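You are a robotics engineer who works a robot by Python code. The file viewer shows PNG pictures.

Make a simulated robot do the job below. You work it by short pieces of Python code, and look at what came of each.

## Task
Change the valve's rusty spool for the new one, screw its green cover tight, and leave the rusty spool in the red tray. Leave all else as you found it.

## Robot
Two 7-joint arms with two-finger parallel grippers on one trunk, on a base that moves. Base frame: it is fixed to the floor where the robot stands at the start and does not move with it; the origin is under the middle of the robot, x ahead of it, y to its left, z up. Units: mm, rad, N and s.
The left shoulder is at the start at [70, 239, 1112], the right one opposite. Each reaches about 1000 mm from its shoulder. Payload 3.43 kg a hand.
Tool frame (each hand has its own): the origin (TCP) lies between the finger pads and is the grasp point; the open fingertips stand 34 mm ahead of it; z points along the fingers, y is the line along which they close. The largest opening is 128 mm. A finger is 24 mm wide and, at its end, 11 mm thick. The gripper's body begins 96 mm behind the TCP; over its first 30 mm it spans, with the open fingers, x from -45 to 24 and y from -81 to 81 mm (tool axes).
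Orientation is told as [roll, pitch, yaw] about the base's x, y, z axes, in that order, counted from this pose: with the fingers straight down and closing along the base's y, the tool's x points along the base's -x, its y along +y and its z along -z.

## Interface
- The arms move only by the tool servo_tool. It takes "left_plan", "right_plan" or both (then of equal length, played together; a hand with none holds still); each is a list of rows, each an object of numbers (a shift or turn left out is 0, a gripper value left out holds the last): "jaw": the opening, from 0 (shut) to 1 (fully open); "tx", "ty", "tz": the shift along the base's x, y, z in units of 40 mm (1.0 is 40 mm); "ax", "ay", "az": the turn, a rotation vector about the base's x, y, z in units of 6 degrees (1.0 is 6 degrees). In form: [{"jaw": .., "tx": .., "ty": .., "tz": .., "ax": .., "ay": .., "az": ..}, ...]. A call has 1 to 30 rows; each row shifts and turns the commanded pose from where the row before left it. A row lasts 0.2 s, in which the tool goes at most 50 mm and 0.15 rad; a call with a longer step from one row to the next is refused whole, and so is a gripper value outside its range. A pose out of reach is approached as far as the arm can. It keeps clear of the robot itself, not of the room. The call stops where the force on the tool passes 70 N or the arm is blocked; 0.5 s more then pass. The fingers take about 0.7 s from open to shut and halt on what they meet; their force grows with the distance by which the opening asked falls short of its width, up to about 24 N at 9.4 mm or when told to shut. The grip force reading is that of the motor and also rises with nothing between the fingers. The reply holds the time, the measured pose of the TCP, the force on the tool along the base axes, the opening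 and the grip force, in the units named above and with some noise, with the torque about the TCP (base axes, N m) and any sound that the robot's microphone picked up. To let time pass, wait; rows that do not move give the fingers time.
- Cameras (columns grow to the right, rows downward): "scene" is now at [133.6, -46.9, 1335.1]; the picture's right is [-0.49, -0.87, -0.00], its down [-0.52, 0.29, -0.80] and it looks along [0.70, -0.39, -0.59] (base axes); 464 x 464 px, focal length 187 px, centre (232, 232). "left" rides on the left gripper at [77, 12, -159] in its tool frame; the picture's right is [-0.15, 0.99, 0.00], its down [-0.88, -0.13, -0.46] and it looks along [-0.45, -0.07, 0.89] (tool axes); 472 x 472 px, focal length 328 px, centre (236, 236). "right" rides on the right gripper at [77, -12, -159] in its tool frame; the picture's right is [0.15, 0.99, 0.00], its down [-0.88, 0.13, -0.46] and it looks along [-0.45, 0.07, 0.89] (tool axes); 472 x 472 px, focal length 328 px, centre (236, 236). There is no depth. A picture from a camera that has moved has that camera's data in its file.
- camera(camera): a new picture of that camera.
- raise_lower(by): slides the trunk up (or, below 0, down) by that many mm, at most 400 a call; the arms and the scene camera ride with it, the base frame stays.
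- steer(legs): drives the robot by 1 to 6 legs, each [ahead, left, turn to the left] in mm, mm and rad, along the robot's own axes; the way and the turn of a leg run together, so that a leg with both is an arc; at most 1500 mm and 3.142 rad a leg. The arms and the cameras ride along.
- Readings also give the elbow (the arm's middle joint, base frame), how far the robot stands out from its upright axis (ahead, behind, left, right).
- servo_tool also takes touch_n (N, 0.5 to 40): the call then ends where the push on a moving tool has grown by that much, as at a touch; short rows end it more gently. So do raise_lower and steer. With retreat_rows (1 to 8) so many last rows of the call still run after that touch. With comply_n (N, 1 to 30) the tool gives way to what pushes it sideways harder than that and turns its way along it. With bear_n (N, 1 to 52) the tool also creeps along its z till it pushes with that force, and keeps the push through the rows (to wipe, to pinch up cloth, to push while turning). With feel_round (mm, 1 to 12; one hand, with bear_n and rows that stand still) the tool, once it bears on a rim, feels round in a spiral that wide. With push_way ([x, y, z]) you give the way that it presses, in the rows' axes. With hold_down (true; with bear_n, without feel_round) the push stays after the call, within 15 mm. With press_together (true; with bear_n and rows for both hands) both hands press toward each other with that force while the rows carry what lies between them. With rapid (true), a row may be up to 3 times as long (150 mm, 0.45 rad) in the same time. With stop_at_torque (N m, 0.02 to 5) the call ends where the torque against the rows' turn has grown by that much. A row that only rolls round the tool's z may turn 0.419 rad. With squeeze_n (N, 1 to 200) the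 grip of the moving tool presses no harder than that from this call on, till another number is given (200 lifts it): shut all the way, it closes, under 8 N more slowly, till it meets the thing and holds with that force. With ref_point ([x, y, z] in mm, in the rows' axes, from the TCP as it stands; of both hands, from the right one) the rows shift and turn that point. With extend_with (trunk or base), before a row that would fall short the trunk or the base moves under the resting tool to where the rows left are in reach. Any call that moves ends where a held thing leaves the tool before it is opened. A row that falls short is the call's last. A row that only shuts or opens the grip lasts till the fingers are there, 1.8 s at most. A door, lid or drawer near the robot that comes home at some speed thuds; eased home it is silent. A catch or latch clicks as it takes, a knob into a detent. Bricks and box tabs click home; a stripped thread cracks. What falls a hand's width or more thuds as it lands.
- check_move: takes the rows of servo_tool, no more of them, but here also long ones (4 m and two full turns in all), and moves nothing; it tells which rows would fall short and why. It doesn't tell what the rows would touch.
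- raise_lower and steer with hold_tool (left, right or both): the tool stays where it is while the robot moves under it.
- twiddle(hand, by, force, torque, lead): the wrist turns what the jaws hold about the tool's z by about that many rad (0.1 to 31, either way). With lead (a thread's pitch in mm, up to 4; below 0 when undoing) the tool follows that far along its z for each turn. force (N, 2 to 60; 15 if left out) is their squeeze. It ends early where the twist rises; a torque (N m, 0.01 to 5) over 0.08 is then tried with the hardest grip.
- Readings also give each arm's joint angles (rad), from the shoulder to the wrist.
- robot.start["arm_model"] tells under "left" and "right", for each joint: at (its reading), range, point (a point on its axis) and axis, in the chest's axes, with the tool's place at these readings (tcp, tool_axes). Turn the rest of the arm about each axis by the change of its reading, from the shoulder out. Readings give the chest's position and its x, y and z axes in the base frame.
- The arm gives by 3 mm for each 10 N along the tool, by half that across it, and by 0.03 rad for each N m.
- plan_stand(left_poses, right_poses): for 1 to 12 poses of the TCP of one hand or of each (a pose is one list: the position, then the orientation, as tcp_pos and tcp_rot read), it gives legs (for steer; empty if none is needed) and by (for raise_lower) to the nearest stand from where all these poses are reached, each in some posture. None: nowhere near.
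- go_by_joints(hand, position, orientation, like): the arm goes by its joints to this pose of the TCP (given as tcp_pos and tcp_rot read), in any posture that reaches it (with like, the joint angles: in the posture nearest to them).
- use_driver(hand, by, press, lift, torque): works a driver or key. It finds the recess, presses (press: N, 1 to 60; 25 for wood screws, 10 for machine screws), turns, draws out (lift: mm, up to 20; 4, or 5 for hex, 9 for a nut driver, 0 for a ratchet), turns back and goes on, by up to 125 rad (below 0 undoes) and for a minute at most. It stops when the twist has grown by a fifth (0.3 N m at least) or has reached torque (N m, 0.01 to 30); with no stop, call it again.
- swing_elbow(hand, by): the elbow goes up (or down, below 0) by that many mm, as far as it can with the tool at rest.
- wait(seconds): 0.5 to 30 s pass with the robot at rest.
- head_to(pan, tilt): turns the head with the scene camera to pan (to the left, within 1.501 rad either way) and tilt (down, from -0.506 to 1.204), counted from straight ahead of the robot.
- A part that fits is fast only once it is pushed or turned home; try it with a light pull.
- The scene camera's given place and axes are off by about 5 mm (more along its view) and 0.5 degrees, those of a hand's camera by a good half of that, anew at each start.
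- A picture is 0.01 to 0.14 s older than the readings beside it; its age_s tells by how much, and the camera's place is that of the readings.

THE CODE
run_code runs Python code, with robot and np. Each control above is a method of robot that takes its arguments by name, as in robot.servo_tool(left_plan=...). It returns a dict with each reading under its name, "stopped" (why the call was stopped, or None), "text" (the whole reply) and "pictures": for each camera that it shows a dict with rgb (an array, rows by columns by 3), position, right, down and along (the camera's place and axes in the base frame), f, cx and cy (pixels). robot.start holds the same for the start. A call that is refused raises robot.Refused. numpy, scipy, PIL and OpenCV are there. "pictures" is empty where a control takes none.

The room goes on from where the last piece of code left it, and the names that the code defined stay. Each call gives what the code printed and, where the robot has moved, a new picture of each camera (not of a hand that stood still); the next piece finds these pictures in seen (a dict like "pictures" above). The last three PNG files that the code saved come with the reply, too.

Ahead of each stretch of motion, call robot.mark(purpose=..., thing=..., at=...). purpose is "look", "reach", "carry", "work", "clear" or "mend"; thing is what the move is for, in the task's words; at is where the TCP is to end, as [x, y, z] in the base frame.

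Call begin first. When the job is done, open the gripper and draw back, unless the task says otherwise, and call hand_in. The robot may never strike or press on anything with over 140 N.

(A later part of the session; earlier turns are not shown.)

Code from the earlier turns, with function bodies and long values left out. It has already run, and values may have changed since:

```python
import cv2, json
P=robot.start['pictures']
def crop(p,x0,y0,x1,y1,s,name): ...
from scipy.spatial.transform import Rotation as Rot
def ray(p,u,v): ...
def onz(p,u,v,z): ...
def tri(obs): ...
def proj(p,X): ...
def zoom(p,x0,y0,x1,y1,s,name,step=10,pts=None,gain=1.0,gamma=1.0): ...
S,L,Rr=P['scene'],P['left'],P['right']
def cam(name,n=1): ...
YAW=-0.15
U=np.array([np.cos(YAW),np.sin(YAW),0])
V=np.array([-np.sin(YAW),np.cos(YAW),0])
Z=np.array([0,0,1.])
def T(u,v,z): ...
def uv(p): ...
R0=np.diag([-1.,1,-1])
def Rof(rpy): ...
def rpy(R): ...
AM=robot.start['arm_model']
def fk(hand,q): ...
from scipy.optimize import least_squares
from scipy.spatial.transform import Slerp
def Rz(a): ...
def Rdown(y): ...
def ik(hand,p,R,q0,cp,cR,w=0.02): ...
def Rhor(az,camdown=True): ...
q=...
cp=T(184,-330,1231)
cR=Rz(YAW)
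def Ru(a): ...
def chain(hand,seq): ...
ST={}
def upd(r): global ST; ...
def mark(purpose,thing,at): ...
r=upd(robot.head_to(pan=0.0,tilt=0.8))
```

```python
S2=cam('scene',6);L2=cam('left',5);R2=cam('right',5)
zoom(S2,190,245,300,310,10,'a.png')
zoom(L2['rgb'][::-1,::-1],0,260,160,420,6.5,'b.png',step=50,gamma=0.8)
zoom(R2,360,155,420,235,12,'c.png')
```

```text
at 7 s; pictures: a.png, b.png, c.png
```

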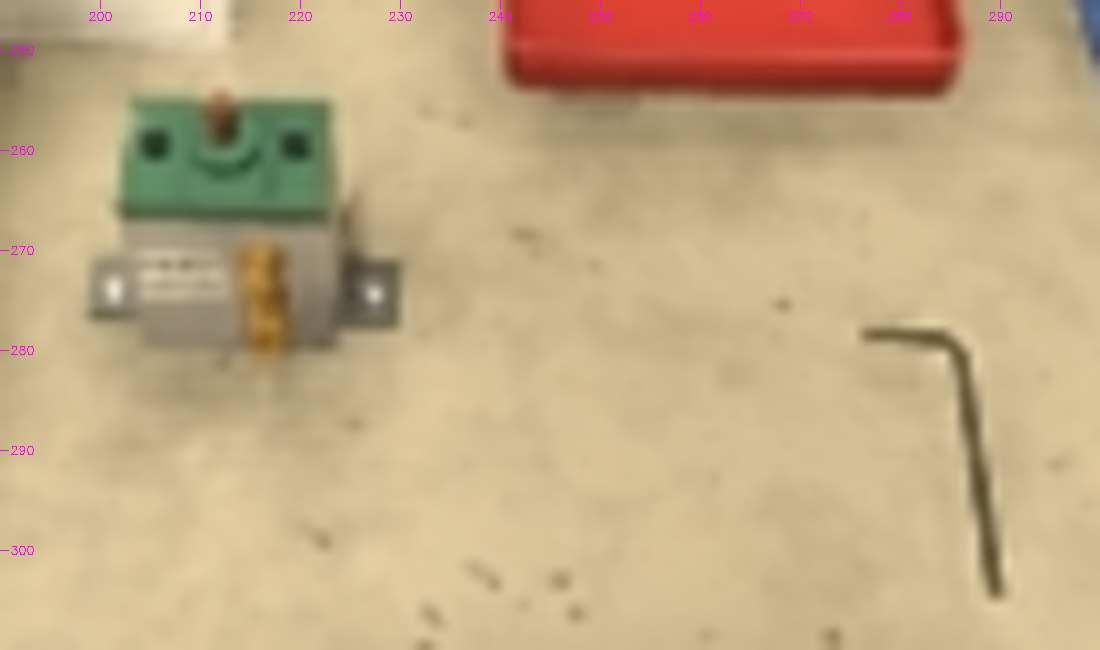

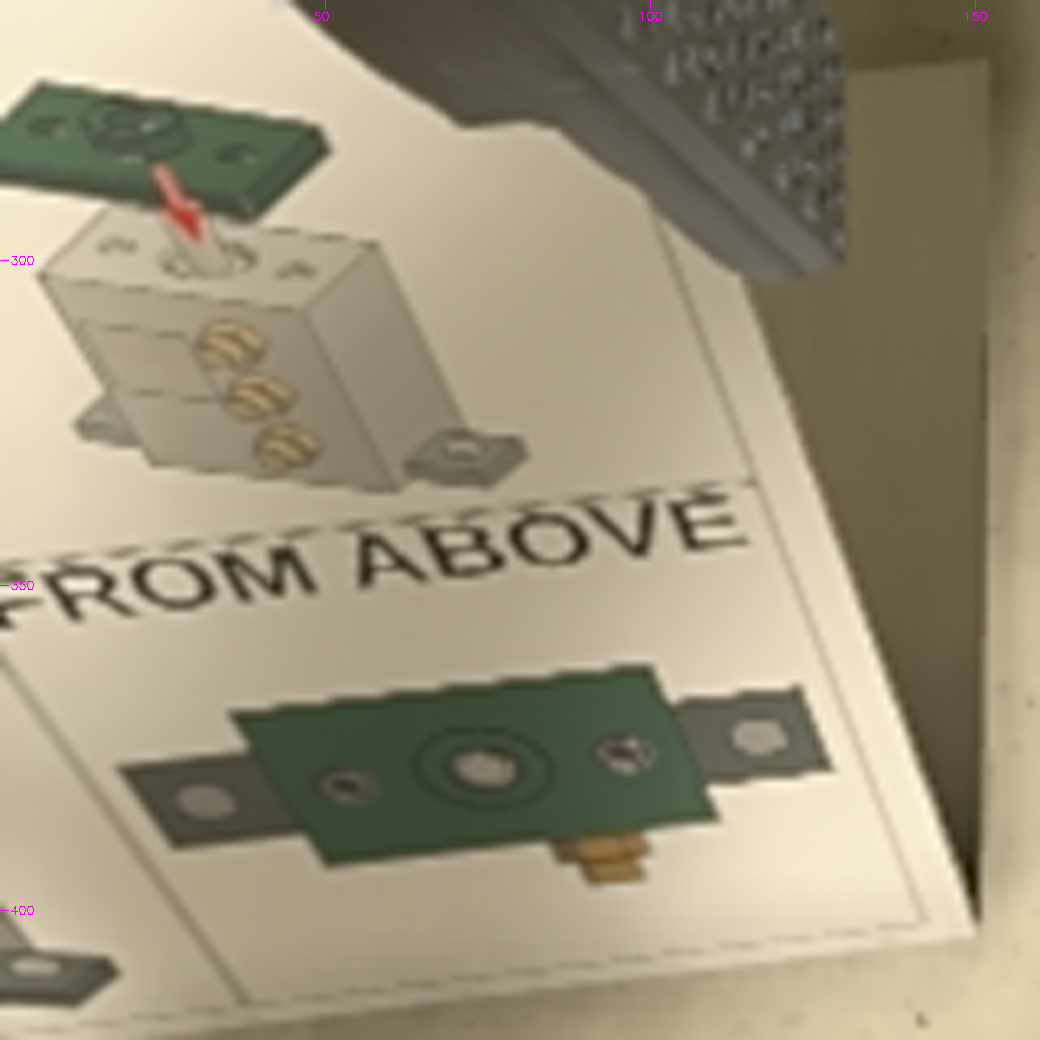

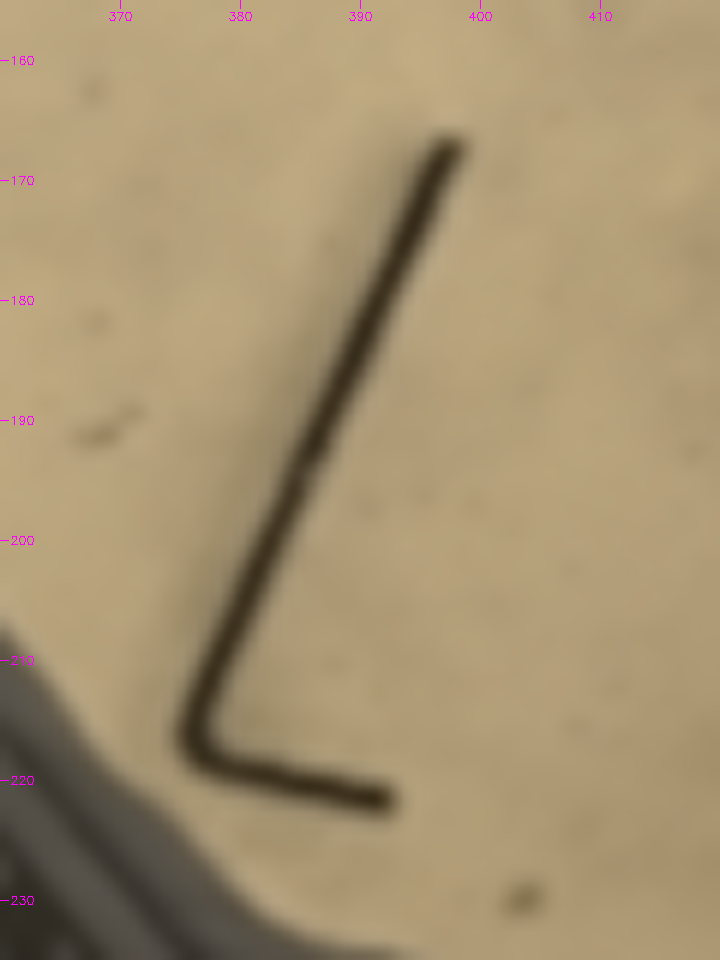

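```python
for n,obs in dict(tip=[(Rr,117.5,225),(R2,397.6,166.5),(S2,289.7,304.8)],short=[(Rr,128,286),(R2,393,222),(S2,276.2,278.3)],
   sl=[(S,233.6,224),(S2,205.3,259.4)],sr=[(S,244.8,222),(S2,219.5,259.6)],stem=[(S,239.2,218.2),(S2,212,255.2)]).items():
    x,e=tri(obs);print(n,x,uv(x),e)
from scipy.interpolate import PchipInterpolator, CubicSpline
def pose(h): return np.array(ST[h+'_tcp_pos'],float),Rof(ST[h+'_tcp_rot'])
def path(h,wps,speed=30.,wspeed=0.11,n=None,start=None,ease=True):
    """wps: list of (pos,R or None). returns list of poses"""
    p0,Ra=start if start is not None else pose(h)
    Ps=[p0];Rs=[Ra]
    for p,R in wps:
        Ps.append(np.array(p,float));Rs.append(Rs[-1] if R is None else R)
    d=[max(np.linalg.norm(Ps[i+1]-Ps[i])/speed,np.linalg.norm(Rot.from_matrix(Rs[i+1]@Rs[i].T).as_rotvec())/wspeed,1e-3) for i in range(len(wps))]
    t=np.r_[0,np.cumsum(d)]
    if n is None: n=int(np.ceil(t[-1]))+(2 if ease and t[-1]>1 else 0)
    w=np.ones(n)
    if ease and n>=3:
        k=np.minimum(np.arange(n),np.arange(n)[::-1]);w=np.minimum(1,(k+1)/3.)
    s=np.minimum(np.r_[0,np.cumsum(w)]/w.sum()*t[-1],t[-1])
    f=PchipInterpolator(t,np.array(Ps));sl=Slerp(t,Rot.from_matrix(Rs))
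    return [(f(x),sl(x).as_matrix()) for x in s]
def torows(ps,jaw=None,jaw_at=0):
    rows=[]
    for i in range(1,len(ps)):
        dp=(ps[i][0]-ps[i-1][0])/40;da=Rot.from_matrix(ps[i][1]@ps[i-1][1].T).as_rotvec()/np.radians(6)
        r=dict(zip(['tx','ty','tz','ax','ay','az'],[float(round(x,5)) for x in np.r_[dp,da]]))
        if jaw is not None and i-1>=jaw_at: r['jaw']=float(jaw/128.)
        rows.append(r)
    return rows
def show(h,r=None):
    p,R=pose(h)
    print(h,'uvz',uv(p),'rpy',[round(x,4) for x in ST[h+'_tcp_rot']],'F',uv(ST[h+'_force']),'M',uv(ST[h+'_wrist_torque']),'gap',ST[h+'_finger_gap'],'grip',ST[h+'_grasp_force'],'stop',ST.get('stopped'))
    if r is not None:
        ex=[l for l in r['text'].split('\n') if not l.startswith(('left_','right_','trunk','robot x','stands','chest','head pan'))]
        print('  ',' | '.join(ex))
def go(h,wps,jaw=None,jaw_at=0,speed=30.,wspeed=0.11,n=None,check=False,still=0,ease=True,start=None,**kw):
    rows=torows(path(h,wps,speed,wspeed,n,ease=ease,start=start),jaw,jaw_at)+[{'tx':0.0}]*still
    if check:
        print(len(rows),robot.check_move(**{h+'_plan':rows})['text']);return
    r=upd(robot.servo_tool(**{h+'_plan':rows},**kw));show(h,r);return r
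def go2(lw,rw,lj=None,rj=None,lj_at=0,rj_at=0,speed=30.,wspeed=0.11,check=False,**kw):
    n=max(len(path('left',lw,speed,wspeed)),len(path('right',rw,speed,wspeed)))-1
    a=torows(path('left',lw,speed,wspeed,n),lj,lj_at);b=torows(path('right',rw,speed,wspeed,n),rj,rj_at)
    if check:
        print(n,robot.check_move(left_plan=a,right_plan=b)['text']);return
    r=upd(robot.servo_tool(left_plan=a,right_plan=b,**kw));show('left');show('right',r);return r
go('left',[(T(615,-430,1010),Rdown(YAW))],jaw=24,check=True)
print(robot.camera(camera='left').keys())
```

```text
tip [ 491.89 -589.05  855.07] [ 574.4  -508.93  855.07] [0.72, 0.67, 1.35]
short [ 588.17 -574.92  856.39] [ 667.48 -480.57  856.39] [0.56, 0.4, 0.92]
sl [ 641.77 -337.39  939.68] [ 684.99 -237.7   939.68] [0.3, 0.3]
sr [ 635.8  -383.57  937.46] [ 685.98 -284.25  937.46] [0.52, 0.52]
stem [ 640.9  -360.91  958.91] [ 687.64 -261.08  958.91] [0.46, 0.46]
13 every row is in reach
dict_keys(['stopped', 'text', 'taken', 'pictures'])
at 7 s; pictures: scene
```

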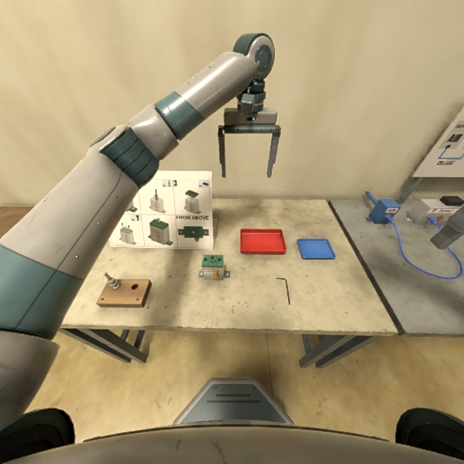

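```python
mark('reach','hex key',T(592,-509,886))
go('left',[(T(625,-440,1010),Rdown(YAW))],jaw=24)
VW={'left':[],'right':[]}
def snap(h,n=5):
    p=cam(h,n);p['hand']=h;p['tcp']=pose(h);p['gap']=ST[h+'_finger_gap'];VW[h].append(p);return p
L3=snap('left')
zoom(L3,350,170,472,320,7,'a.png')
```

```text
left uvz [ 622.97 -436.1  1012.  ] rpy [0.001, 0.0, -0.15] F [0.16 0.93 0.3 ] M [ 0.   -0.02  0.02] gap 24.1 grip 0.0 stop None
   t: 10.4 | left joints allow a turn about the tool's z of: [4.712, -1.047]
at 10 s; pictures: scene, left, a.png
```

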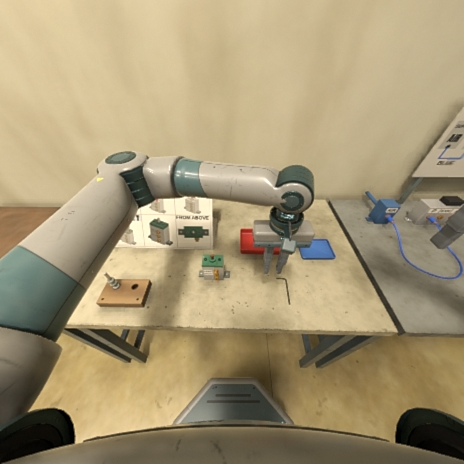

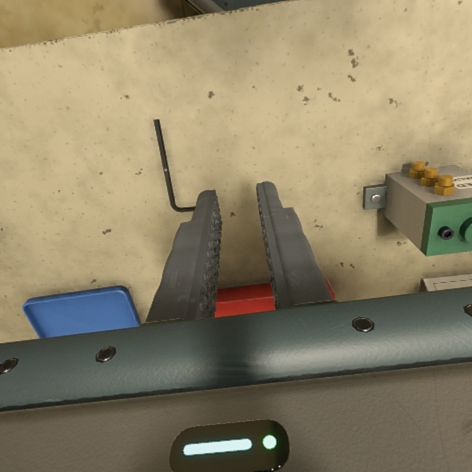

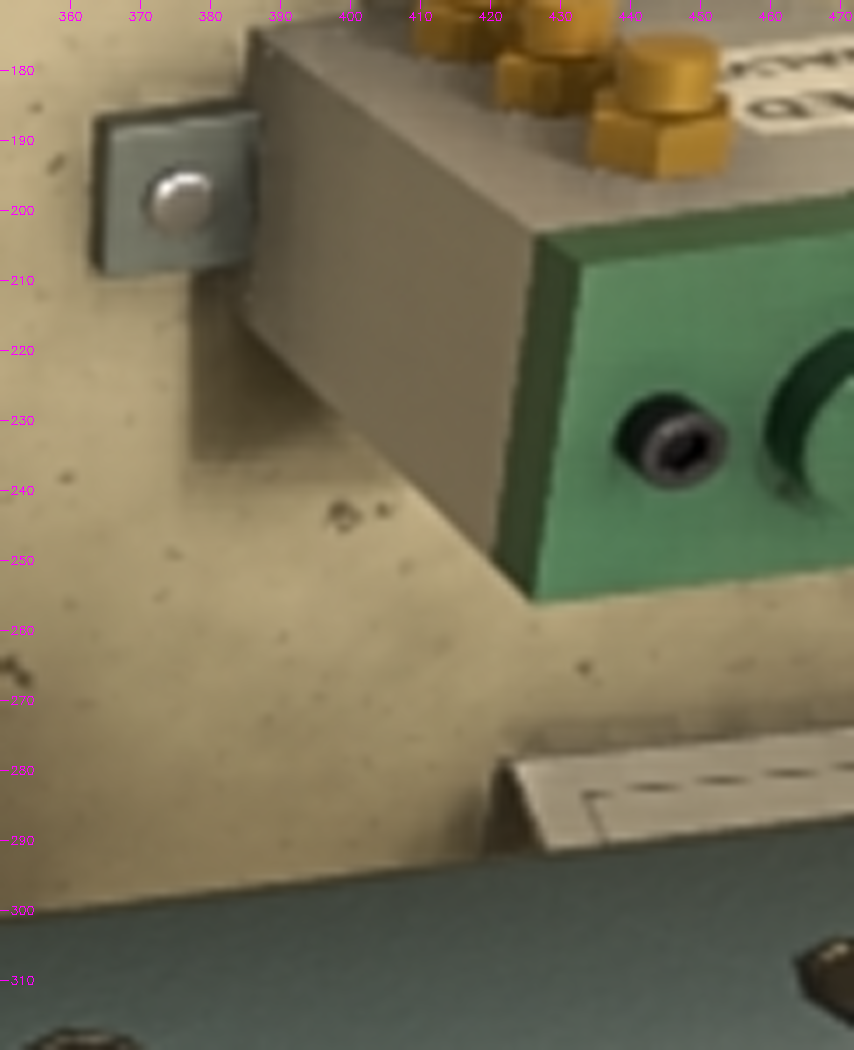

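```python
def camR(p):
    B=np.array([p['right'],p['down'],p['along']]).T;u,s,vt=np.linalg.svd(B);return u@vt
for h in ('left','right'):
    p=P[h];t=np.array(robot.start[h+'_tcp_pos']);R=Rof(robot.start[h+'_tcp_rot'])
    print(h,R.T@(p['position']-t),(R.T@camR(p)).round(4).tolist())
t,R=L3['tcp'];print(R.T@(L3['position']-t),(R.T@camR(L3)).round(4).tolist())
for i in range(3):
    c=robot.camera(camera='left');print(c['pictures']['left']['position'],c['pictures']['left']['along'].tolist())
print(c['text'],c['taken'])
zoom(L3,140,110,290,250,7,'a.png')
zoom(L3['rgb'][::-1,::-1],0,270,40,310,20,'b.png')
```

```text
left [  78.15   11.41 -158.15] [[-0.1465, -0.8797, -0.4524], [0.9892, -0.1308, -0.0661], [-0.001, -0.4572, 0.8894]]
right [  79.09  -10.96 -158.27] [[0.1463, -0.8793, -0.4532], [0.9892, 0.1303, 0.0665], [0.0006, -0.458, 0.8889]]
[  76.4    11.17 -159.29] [[-0.1467, -0.8806, -0.4507], [0.9892, -0.1298, -0.0684], [0.0018, -0.4558, 0.8901]]
[ 476.9 -502.  1171.3] [0.4355, -0.1341, -0.8901]
[ 476.9 -502.  1171.3] [0.4355, -0.1341, -0.8901]
[ 476.9 -502.  1171.3] [0.4355, -0.1341, -0.8901]
taken
at 10 s; pictures: a.png, b.png
```

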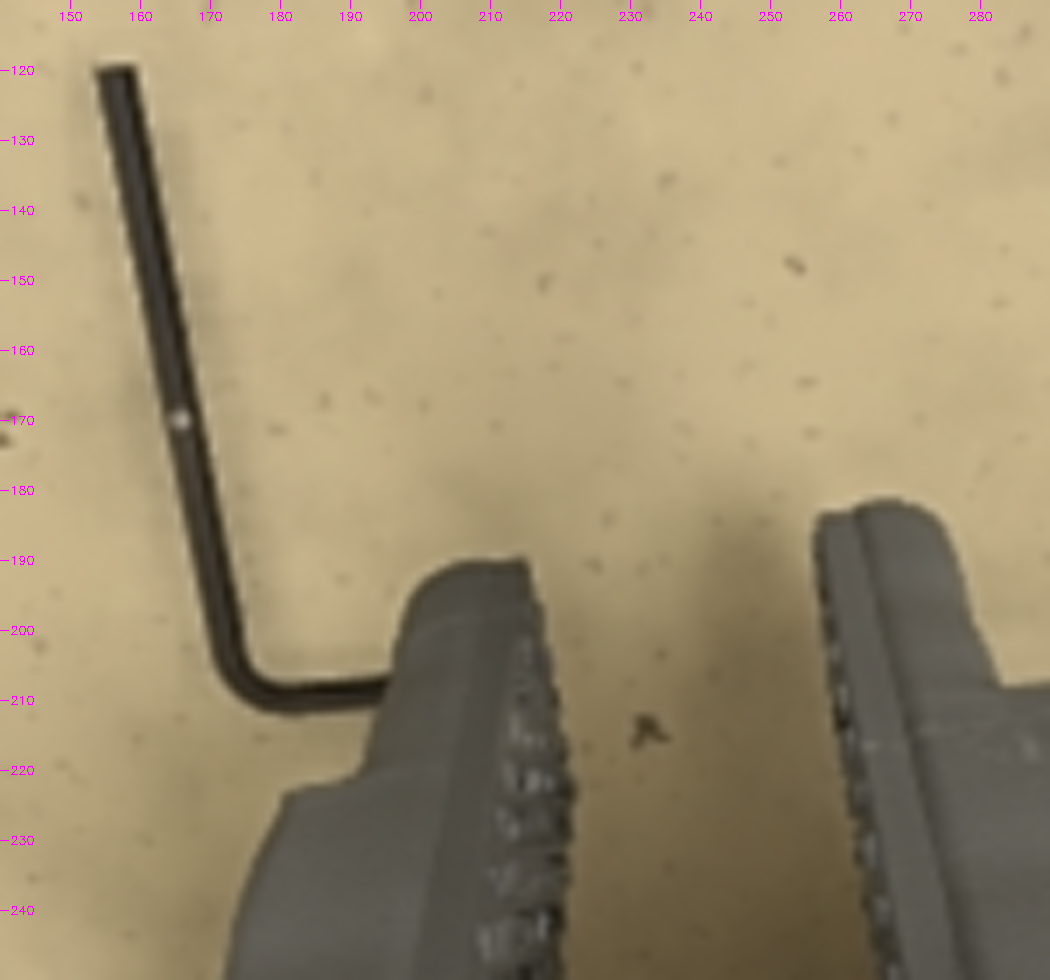

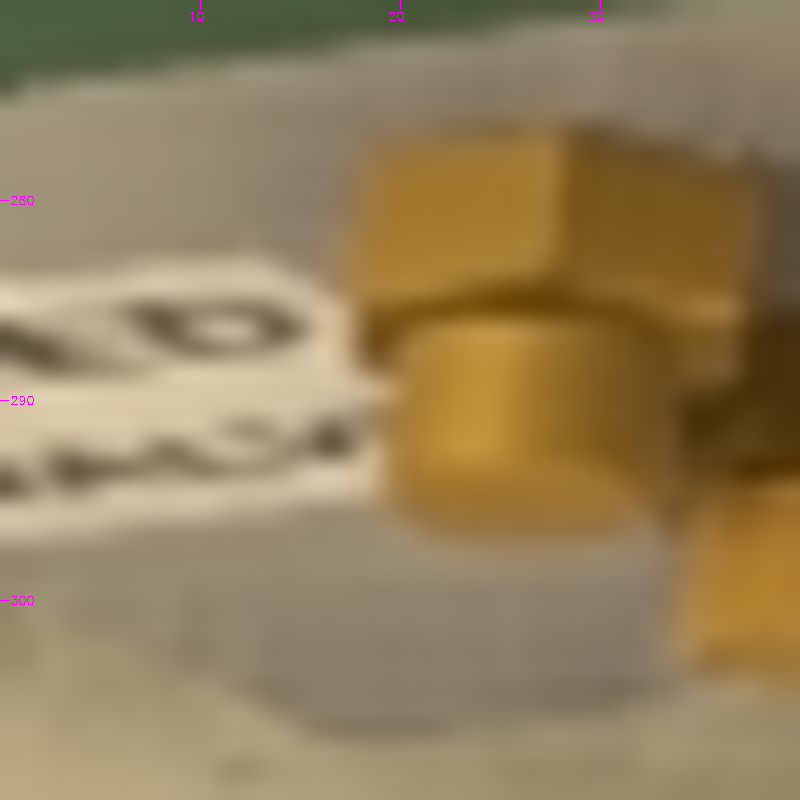

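```python
MS={'left':[],'right':[]}
def addm(h,p,t,R): MS[h].append((R.T@(p['position']-t),R.T@camR(p),camR(p).T@(t-p['position'])))
for h in ('left','right'): addm(h,P[h],np.array(robot.start[h+'_tcp_pos']),Rof(robot.start[h+'_tcp_rot']))
addm('left',L3,*L3['tcp']);addm('right',cam('right'),*pose('right'))
def mount(h):
    Rm=Rot.from_matrix([m[1] for m in MS[h]]).mean().as_matrix();tc=np.mean([m[2] for m in MS[h]],0)
    return -Rm@tc,Rm
for h in MS: print(h,[m[2] for m in MS[h]],mount(h)[0])
def toolcam(h,d=np.zeros(6)):
    t,Rm=mount(h);Rm=Rot.from_rotvec(d[3:]).as_matrix()@Rm
    return dict(position=t+d[:3],right=Rm[:,0],down=Rm[:,1],along=Rm[:,2],f=327.9,cx=236.,cy=236.)
FO={'left':[((12,-64,34),(134.3,201.8)),((-12,-64,34),(144,233.5)),((12,64,34),(342,171.5)),((-12,64,34),(342.5,207)),((12,-12,34),(215,189.8)),((12,12,34),(256.3,183.3))]}
for X,o in FO['left']: print(X,o,proj(toolcam('left'),X))
x,e=tri([(Rr,117.5,225),(R2,397.6,166.5),(L3,156.4,119.5)]);print(uv(x),e)
x,e=tri([(Rr,145.5,296),(R2,403.5,230),(L3,232.5,214.3)]);print(uv(x),e)
for z in (850,854): print(uv(onz(L3,156.4,119.5,z)),uv(onz(L3,172,200,z)),uv(onz(L3,190,209,z)))
print(uv(onz(L3,447.5,234,941)))
zoom(R2,90,155,150,225,10,'a.png',gamma=0.7);zoom(R2,320,185,380,255,10,'b.png',gamma=0.7)
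```

```text
left [array([  0.01,  -2.06, 176.77]), array([  0.45,  -3.88, 176.97])] [  77.28   11.29 -158.72]
right [array([ -0.64,  -1.52, 177.27]), array([ -1.75,  -3.41, 177.34])] [  78.09  -10.11 -158.88]
(12, -64, 34) (134.3, 201.8) [132.82 203.03]
(-12, -64, 34) (144, 233.5) [143.29 236.62]
(12, 64, 34) (342, 171.5) [338.64 173.89]
(-12, 64, 34) (342.5, 207) [338.84 210.38]
(12, -12, 34) (215, 189.8) [214.32 191.49]
(12, 12, 34) (256.3, 183.3) [252.9  186.03]
[ 576.72 -506.94  851.56] [2.46, 0.99, 2.52]
[ 683.06 -451.71  849.68] [2.09, 0.98, 2.34]
[ 577.77 -504.93  850.  ] [ 657.77 -509.28  850.  ] [ 670.42 -492.84  850.  ]
[ 577.39 -503.94  854.  ] [ 656.38 -508.23  854.  ] [ 668.88 -491.99  854.  ]
[ 685.74 -277.83  941.  ]
at 10 s; pictures: a.png, b.png
```

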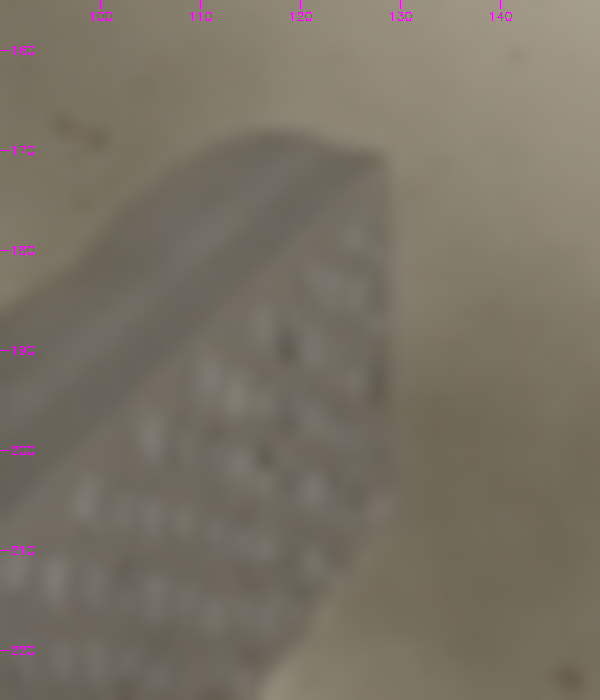

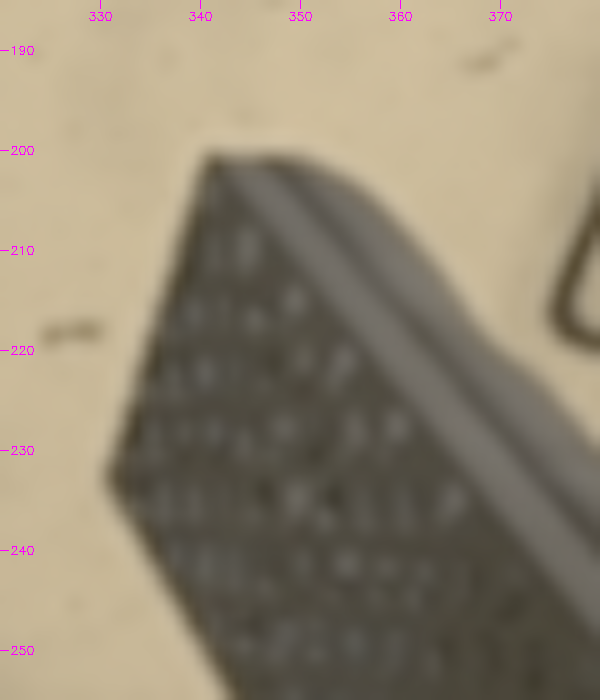

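```python
def upd(r):
    global ST
    ST={**ST,**{k:v for k,v in r.items() if k!='pictures'}}
    for h in ('left','right'):
        if h in r['pictures'] and h+'_tcp_pos' in r: addm(h,r['pictures'][h],*pose(h))
    return r
KY=-0.204
go('left',[(T(603,-500,945),Rdown(KY)),(T(600.5,-507.3,903),None)],speed=25)
L4=snap('left')
zoom(L4,180,120,300,320,5,'a.png')
print([m[2] for m in MS['left']])
```

```text
left uvz [ 599.39 -508.94  905.5 ] rpy [0.003, -0.003, -0.204] F [-0.36  1.06  0.  ] M [-0.01  0.01  0.01] gap 24.1 grip 0.1 stop None
   t: 12.6 | left joints allow a turn about the tool's z of: [4.712, -1.222]
[array([  0.01,  -2.06, 176.77]), array([  0.45,  -3.88, 176.97])]
at 13 s; pictures: scene, left, a.png
```

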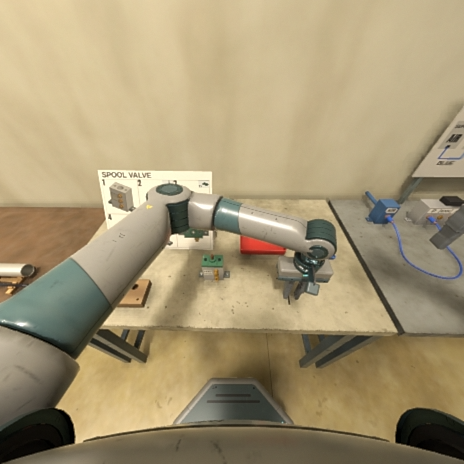

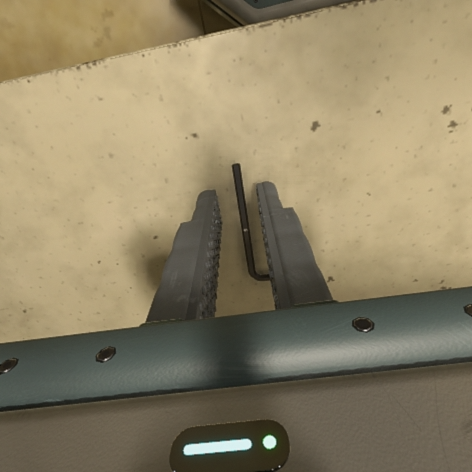

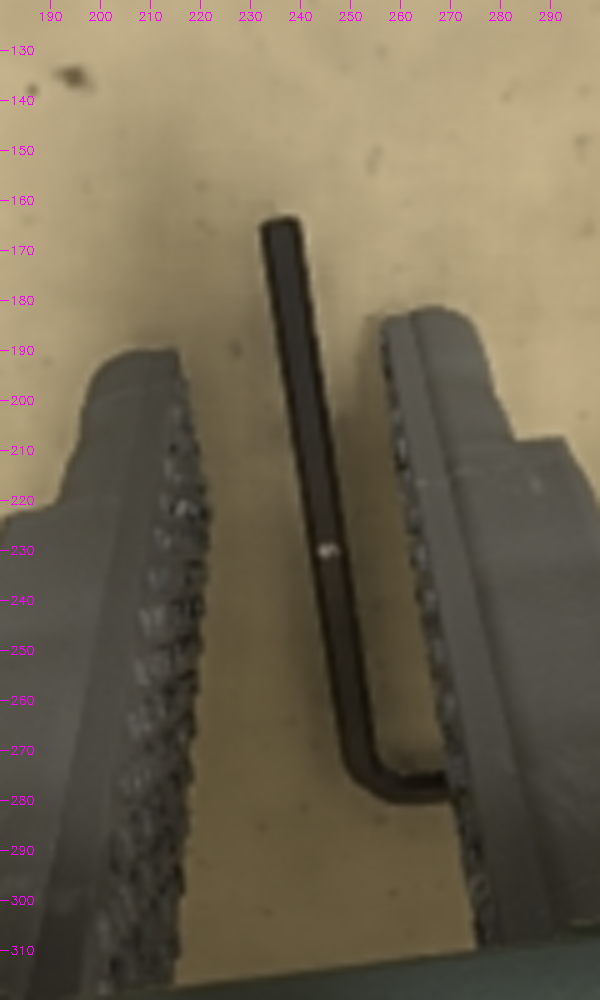

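```python
def snap(h,n=5):
    p=cam(h,n);p['hand']=h;p['tcp']=pose(h);p['gap']=ST[h+'_finger_gap'];VW[h].append(p);addm(h,p,*pose(h));return p
addm('left',L4,*L4['tcp']);print([m[2] for m in MS['left']])
def tcpcam(p,h=None):
    h=h or p['hand'];t,Rm=mount(h);R=camR(p)@Rm.T;return np.array(p['position'])-R@t,R
print(uv(tcpcam(L4)[0]),rpy(tcpcam(L4)[1])*1000, uv(tcpcam(seen['left'],'left')[0]))
FO['right']=[((12,-64,34),(128.8,170.3)),((-12,-64,34),(129.5,207)),((12,64,34),(340.3,200.3)),((-12,64,34),(330.3,232.7))]
DM={}
def fitm(h):
    def f(d): return np.r_[np.concatenate([(proj(toolcam(h,d),X)-o)/0.7 for X,o in FO[h]]),d[:3]/2.5,d[3:]/0.005]
    s=least_squares(f,np.zeros(6));DM[h]=s.x;print(h,s.x[:3],s.x[3:]*1000,f(s.x)[:-6]*0.7)
fitm('left');fitm('right')
def cor(p,h=None,d=None):
    h=h or p['hand'];t,R=tcpcam(p,h);c=toolcam(h,DM[h] if d is None else d);q=dict(p)
    q['position']=t+R@c['position']
    for k in ('right','down','along'): q[k]=R@c[k]
    return q
x,e=tri([(cor(L3),156.4,119.5),(cor(L4),236,164.3)]);print(uv(x),e)
x,e=tri([(cor(L3),211.5,95),(cor(L4),315.7,126)]);print(uv(x),e)
t,R=tcpcam(L4)
for u,v in [(236,164.3),(250.8,265),(263,277.5)]:
    x=onz(cor(L4),u,v,852);print(uv(x),R.T@(x-t))
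```

```text
[array([  0.01,  -2.06, 176.77]), array([  0.45,  -3.88, 176.97]), array([  0.72,  -3.34, 175.88])]
[ 599.83 -509.37  905.03] [   3.47   -4.04 -202.65] [ 599.83 -509.37  905.03]
left [-1.25 -1.11  1.23] [ 0.85 -1.99  2.2 ] [-0.37 -0.98  0.53  1.29  0.01 -0.5  -0.43  0.99  1.27 -0.78 -1.03  0.13]
right [-3.67  0.54  3.79] [-1.08 -2.75  2.58] [ 0.59 -0.42  0.04  0.38  0.   -0.96 -0.69  1.15]
[ 579.78 -506.41  850.48] [0.59, 0.59]
[ 567.16 -452.34  845.38] [0.56, 0.56]
[ 579.85 -506.7   852.  ] [20.31  1.43 52.95]
[ 657.7  -511.16  852.  ] [-57.66   1.07  53.26]
[ 670.84 -503.97  852.  ] [-70.41   8.94  53.34]
at 13 s; pictures: none, as the robot has not moved
```

```python
p,R=pose('left')
go('left',[(p+T(2,1.2,-28),Rdown(KY))],jaw=18,speed=3,touch_n=3)
L5=snap('left');print(uv(tcpcam(L5)[0]),rpy(tcpcam(L5)[1])*1000)
zoom(L5,180,140,300,320,5,'a.png')
```

```text
left uvz [ 601.65 -507.19  883.8 ] rpy [-0.003, 0.0, -0.202] F [ 0.76 -1.71  0.2 ] M [-0.    0.02 -0.02] gap 17.8 grip 0.1 stop stopped in row 10 (left hand): the force on the tool changed by as much as was asked; the commanded pose now lies on the row's line, as far along as the tool got
   t: 15.2 | left joints allow a turn about the tool's z of: [4.712, -1.222] | stopped in row 10 (left hand): the force on the tool changed by as much as was asked; the commanded pose now lies on the row's line, as far along as the tool got
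[ 601.63 -507.28  884.23] [  -3.26    1.11 -204.03]
at 15 s; pictures: scene, left, a.png
```

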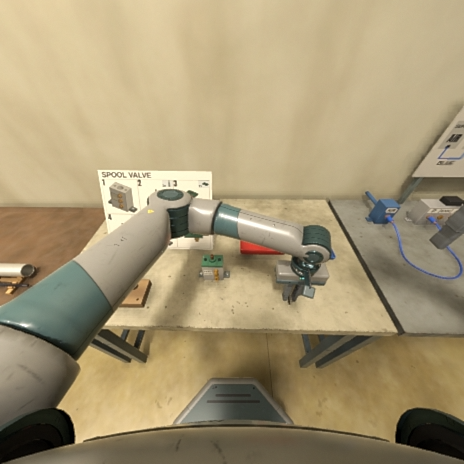

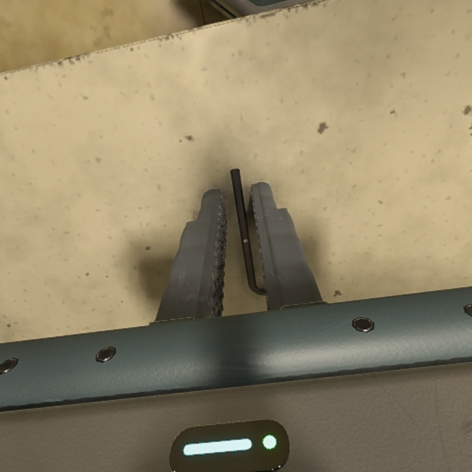

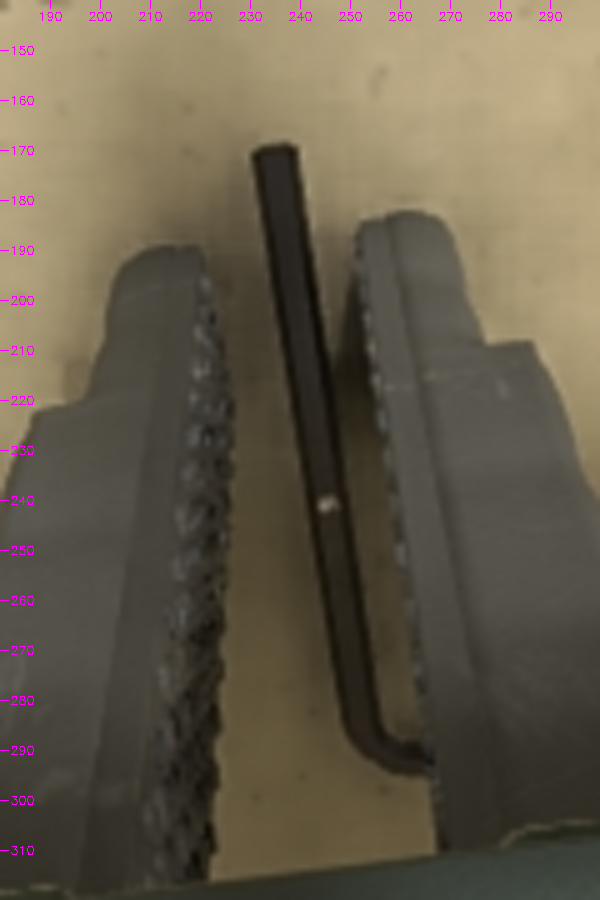

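```python
def projN(p,X):
    B=np.array([p['right'],p['down'],p['along']]).T
    c=(np.asarray(X,float)-p['position'])@np.linalg.inv(B).T
    return np.stack([p['cx']+p['f']*c[...,0]/c[...,2],p['cy']+p['f']*c[...,1]/c[...,2]],-1)
def ortho(p,u0,u1,v0,v1,z,s):
    """top view: picture up = +u, picture left = +v"""
    uu=u1-(np.arange(int((u1-u0)*s))+.5)/s;vv=v1-(np.arange(int((v1-v0)*s))+.5)/s
    X=uu[:,None,None]*U+vv[None,:,None]*V+Z*z
    m=(projN(p,X)-0.5).astype(np.float32)
    return cv2.remap(np.asarray(p['rgb'],np.float32),m[...,0],m[...,1],cv2.INTER_CUBIC)
def hp(a): g=a.mean(2);return cv2.GaussianBlur(g,(0,0),1)-cv2.GaussianBlur(g,(0,0),8)
for z in np.arange(840,860,2.):
    out=[]
    for (v0,v1) in [(-620,-550),(-470,-400)]:
        a=hp(ortho(cor(L4),545,620,v0,v1,z,3));b=hp(ortho(cor(L5),545,620,v0,v1,z,3))
        out.append(np.array(cv2.phaseCorrelate(a.astype(np.float64),b.astype(np.float64),cv2.createHanningWindow(a.shape[::-1],cv2.CV_64F))[0])/3)
        out.append(round(float(np.corrcoef(a.ravel(),b.ravel())[0,1]),3))
    print(z,out)
```

```text
840.0 [array([-1.29,  1.11]), 0.349, array([-1.72,  0.79]), 0.421]
842.0 [array([-1.37,  1.1 ]), 0.302, array([-1.69,  0.79]), 0.428]
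844.0 [array([-1.44,  1.13]), 0.257, array([-1.67,  0.8 ]), 0.434]
846.0 [array([-1.65,  1.13]), 0.213, array([-1.63,  0.79]), 0.437]
848.0 [array([-1.71,  1.16]), 0.187, array([-1.61,  0.8 ]), 0.434]
850.0 [array([-1.78,  1.18]), 0.17, array([-1.55,  0.84]), 0.434]
852.0 [array([-1.87,  1.04]), 0.182, array([-1.52,  0.87]), 0.443]
854.0 [array([-2.  ,  1.26]), 0.165, array([-1.46,  0.86]), 0.452]
856.0 [array([-2.09,  1.27]), 0.113, array([-1.42,  0.89]), 0.458]
858.0 [array([-2.24,  1.31]), 0.096, array([-1.36,  0.93]), 0.465]
at 15 s; pictures: none, as the robot has not moved
```

```python
KEYPOSE=tcpcam(L5)
def jaw(h,mm,**kw):
    r=upd(robot.servo_tool(**{h+'_plan':[{'jaw':float(mm/128.)}]},**kw));show(h,r);return r
jaw('left',0)
L6=snap('left')
zoom(L6,180,140,300,320,5,'a.png')
```

```text
left uvz [ 601.62 -506.99  883.8 ] rpy [-0.001, 0.0, -0.201] F [-0.85 -0.43 -0.1 ] M [ 0.02 -0.03  0.03] gap 4.4 grip 24.2 stop None
   t: 15.8 | left joints allow a turn about the tool's z of: [4.712, -1.222]
at 16 s; pictures: scene, left, a.png
```

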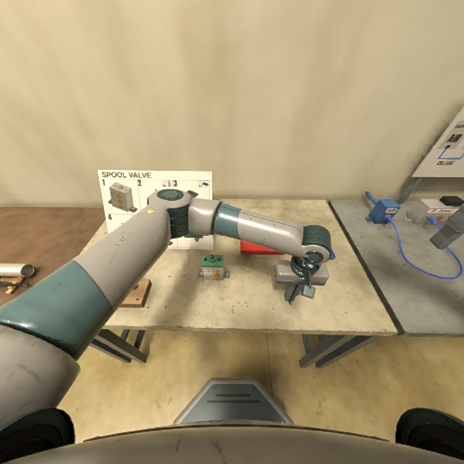

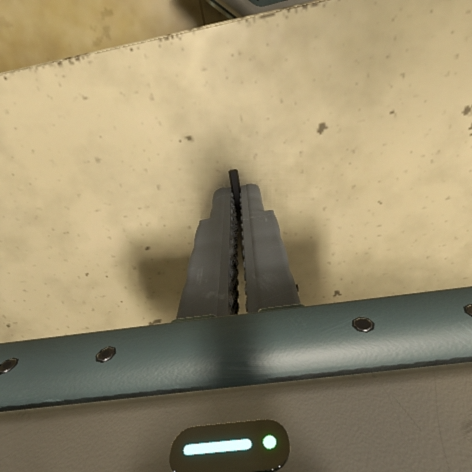

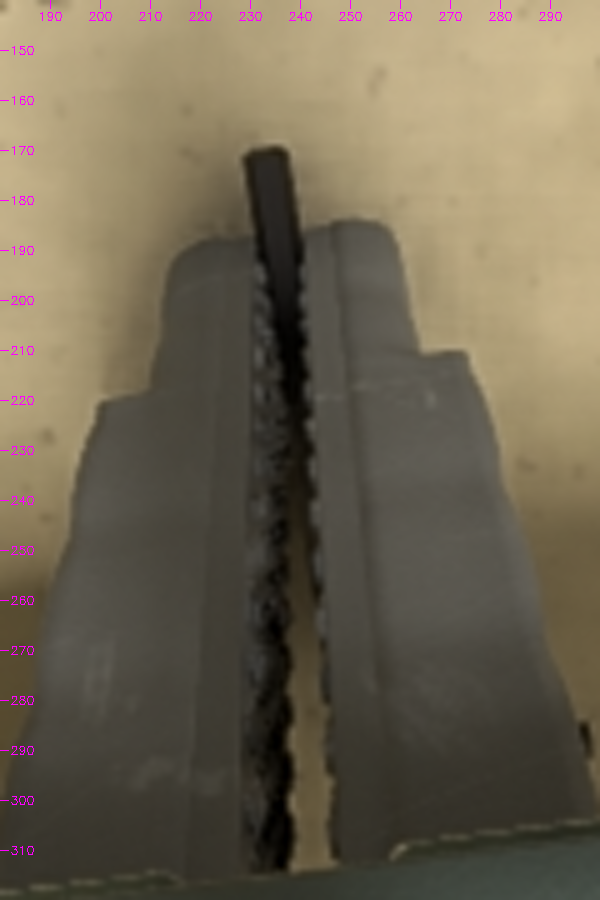

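```python
RL=Ru(-np.pi/4)@Rdown(YAW-np.pi/2);RR=Ru(np.pi/4)@Rdown(YAW)
HL=T(590,-400,1010)
pre=HL+RL@np.array([-124,0,31.5])
p,R=pose('left');pr,Rr_=pose('right')
lw=[(p+Z*40,R),(HL,RL)];rw=[(pre,RR)]
go2(lw,rw,rj=30,check=True)
mark('carry','hex key',HL)
go2(lw,rw,rj=30)
L7=snap('left');R7=snap('right')
zoom(R7,160,90,320,260,6,'a.png',gamma=0.7)
```

```text
19 every row is in reach
left uvz [ 591.31 -401.95 1010.6 ] rpy [-0.006, -0.781, -1.721] F [-1.15 -1.08 -1.3 ] M [ 0.03  0.01 -0.01] gap 4.4 grip 24.1 stop None
right uvz [ 587.01 -507.38 1075.8 ] rpy [0.782, 0.0, -0.153] F [ 1.02 -0.05  0.3 ] M [0.04 0.03 0.  ] gap 29.9 grip 0.0 stop None
   t: 21.0 | left joints allow a turn about the tool's z of: [5.76, -2.967] | right joints allow a turn about the tool's z of: [5.411, -0.873]
at 21 s; pictures: scene, right, left, a.png
```

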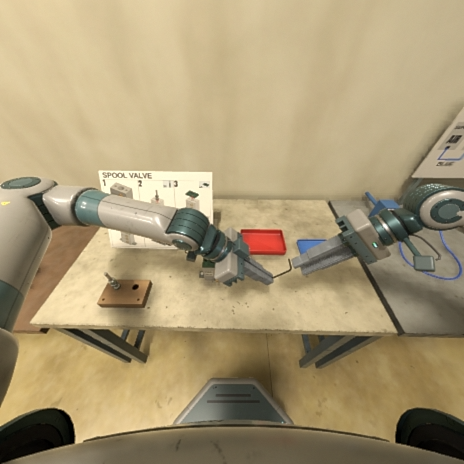

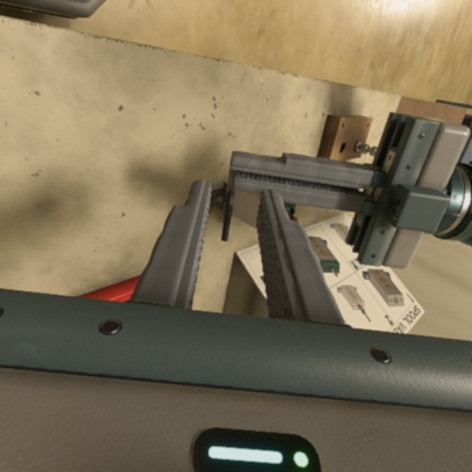

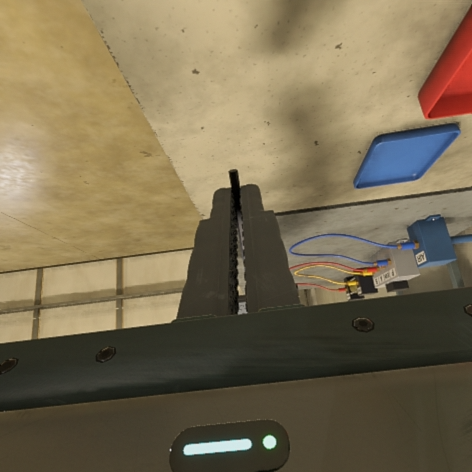

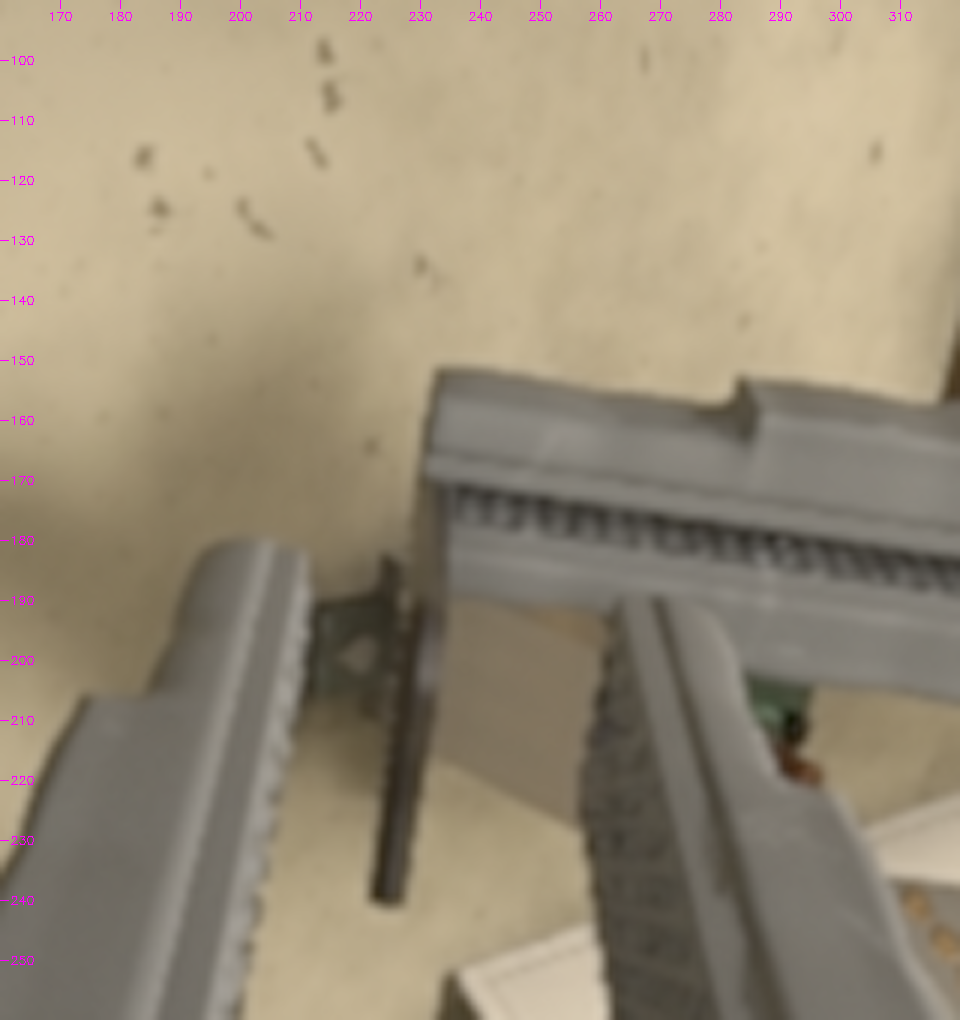

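```python
FO['right']+=[((12,-15,34),(211.3,181.7)),((12,15,34),(261.7,189))]
fitm('right');fitm('left')
for h in MS: print(h,[m[2] for m in MS[h]],mount(h)[0])
def ontool(h,u,v,ax,val):
    o,d=ray(toolcam(h,DM[h]),u,v);return o+d*(val-o[ax])/d[ax]
print('tip',ontool('left',233,170,2,31.5),'short end',ontool('left',298.5,288,2,31.5),'short mid',ontool('left',262,291.5,2,31.5))
def keypts(Lp):
    t,R=tcpcam(Lp)
    return [t+R@np.array(x) for x in [(22,0,31.5),(-12,0,31.5),(-69,0,31.5),(-69,31,31.5),(-12,-2.2,34),(-12,-13,34),(-12,2.2,34)]]
pts=[proj(cor(R7),x) for x in keypts(L7)];print(pts)
t,R=tcpcam(R7);print([R.T@(x-t) for x in keypts(L7)])
zoom(R7,195,140,275,250,10,'a.png',gamma=0.7,pts=pts)
S3=cam('scene',5);zoom(S3,250,245,320,295,14,'b.png',pts=[proj(S3,x) for x in keypts(L7)])
```

```text
right [-3.6   0.72  3.99] [-0.27 -2.94  2.84] [ 0.41 -0.27 -0.13  0.54 -0.13 -0.82 -0.81  1.31  0.78 -0.1  -0.19 -0.5 ]
left [-1.34 -1.15  1.65] [ 1.01 -1.94  1.65] [-0.34 -0.96  0.56  1.31 -0.01 -0.53 -0.43  0.97  1.26 -0.78 -1.05  0.12]
left [array([  0.01,  -2.06, 176.77]), array([  0.45,  -3.88, 176.97]), array([  0.72,  -3.34, 175.88]), array([  0.52,  -3.35, 177.06]), array([  0.57,  -3.36, 177.11]), array([ -0.04,  -3.37, 178.1 ])] [  77.09   11.11 -158.95]
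right [array([ -0.64,  -1.52, 177.27]), array([ -1.75,  -3.41, 177.34]), array([ -1.38,  -2.58, 177.62])] [  77.99  -10.14 -159.05]
tip [22.9   0.06 31.5 ] short end [-67.78  32.8   31.5 ] short mid [-67.01   7.    31.5 ]
[array([232.33, 163.82]), array([231.6 , 174.66]), array([229.91, 199.49]), array([223.95, 239.7 ]), array([228.97, 171.65]), array([230.79, 158.73]), array([228.24, 176.78])]
[array([ -4.55,  -1.67, 143.34]), array([ -4.62,  -1.9 , 109.34]), array([-4.74, -2.29, 52.34]), array([-35.74,  -2.37,  52.41]), array([ -2.41,  -4.4 , 109.35]), array([  8.39,  -4.37, 109.33]), array([ -6.81,  -4.41, 109.36])]
at 21 s; pictures: a.png, b.png
```

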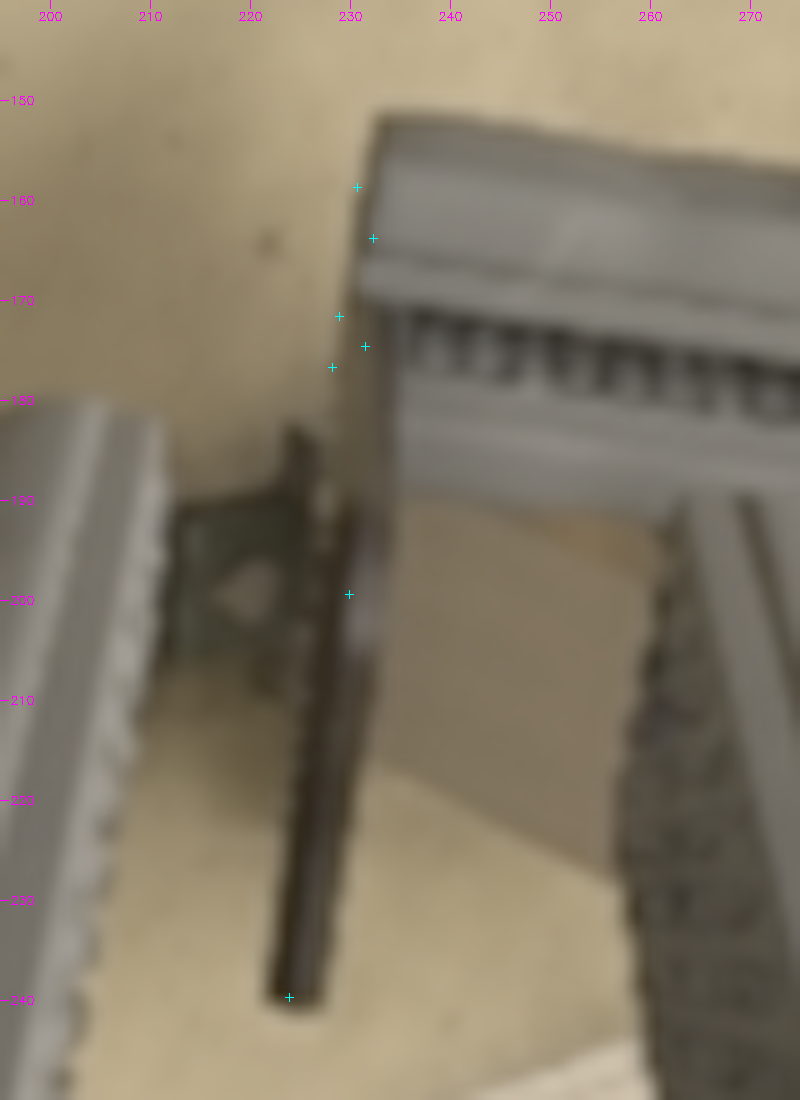

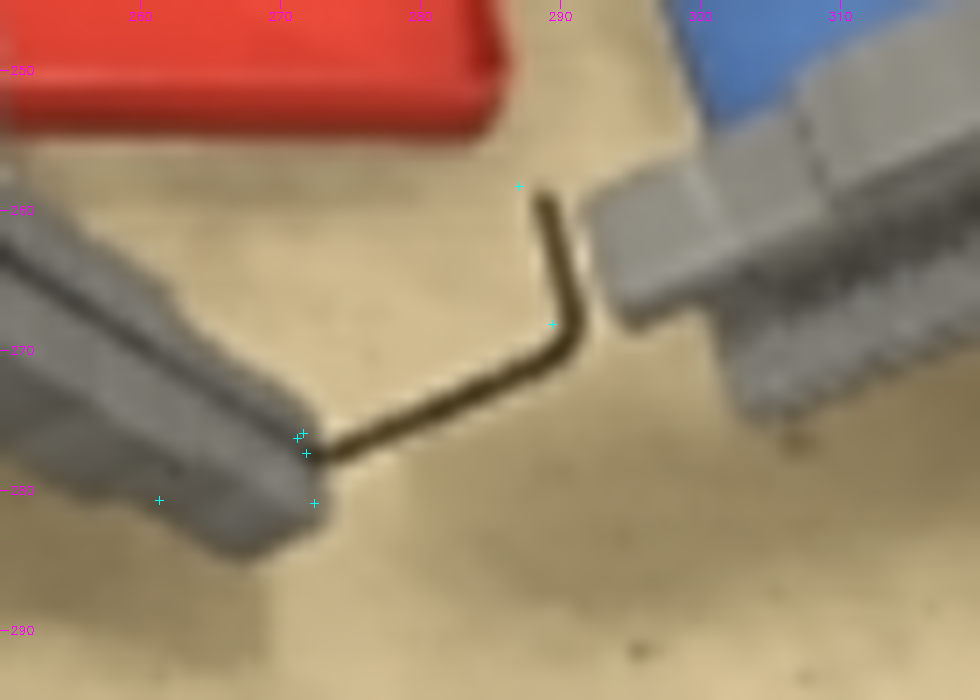

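```python
p,R=pose('right')
tg=p+RR@np.array([-3.3,-1.7,64])
mark('reach','hex key',tg)
go('right',[(tg,RR)],jaw=18,speed=14,still=1)
R8=snap('right');L8=snap('left')
pts=[proj(cor(R8),x) for x in keypts(L8)];print(pts)
t,R=tcpcam(R8);print([R.T@(x-t) for x in keypts(L8)])
tc=toolcam('right',DM['right'])
zoom(R8,190,160,290,320,7,'a.png',gamma=0.7,pts=pts)
```

```text
right uvz [ 592.4  -462.06 1029.8 ] rpy [0.782, 0.001, -0.153] F [-0.44  0.24 -0.3 ] M [-0.02  0.01  0.02] gap 18.1 grip 0.1 stop None
   t: 23.0 | right joints allow a turn about the tool's z of: [5.411, -1.047]
[array([235.74, 182.3 ]), array([235.38, 198.7 ]), array([234.49, 239.87]), array([225.99, 290.13]), array([232.06, 194.98]), array([234.53, 178.98]), array([231.09, 201.28])]
[array([-0.49,  0.49, 79.18]), array([-0.54,  0.29, 45.18]), array([ -0.63,  -0.03, -11.82]), array([-31.63,  -0.19, -11.77]), array([ 1.67, -2.19, 45.19]), array([12.47, -2.14, 45.17]), array([-2.73, -2.22, 45.2 ])]
at 23 s; pictures: scene, right, a.png
```

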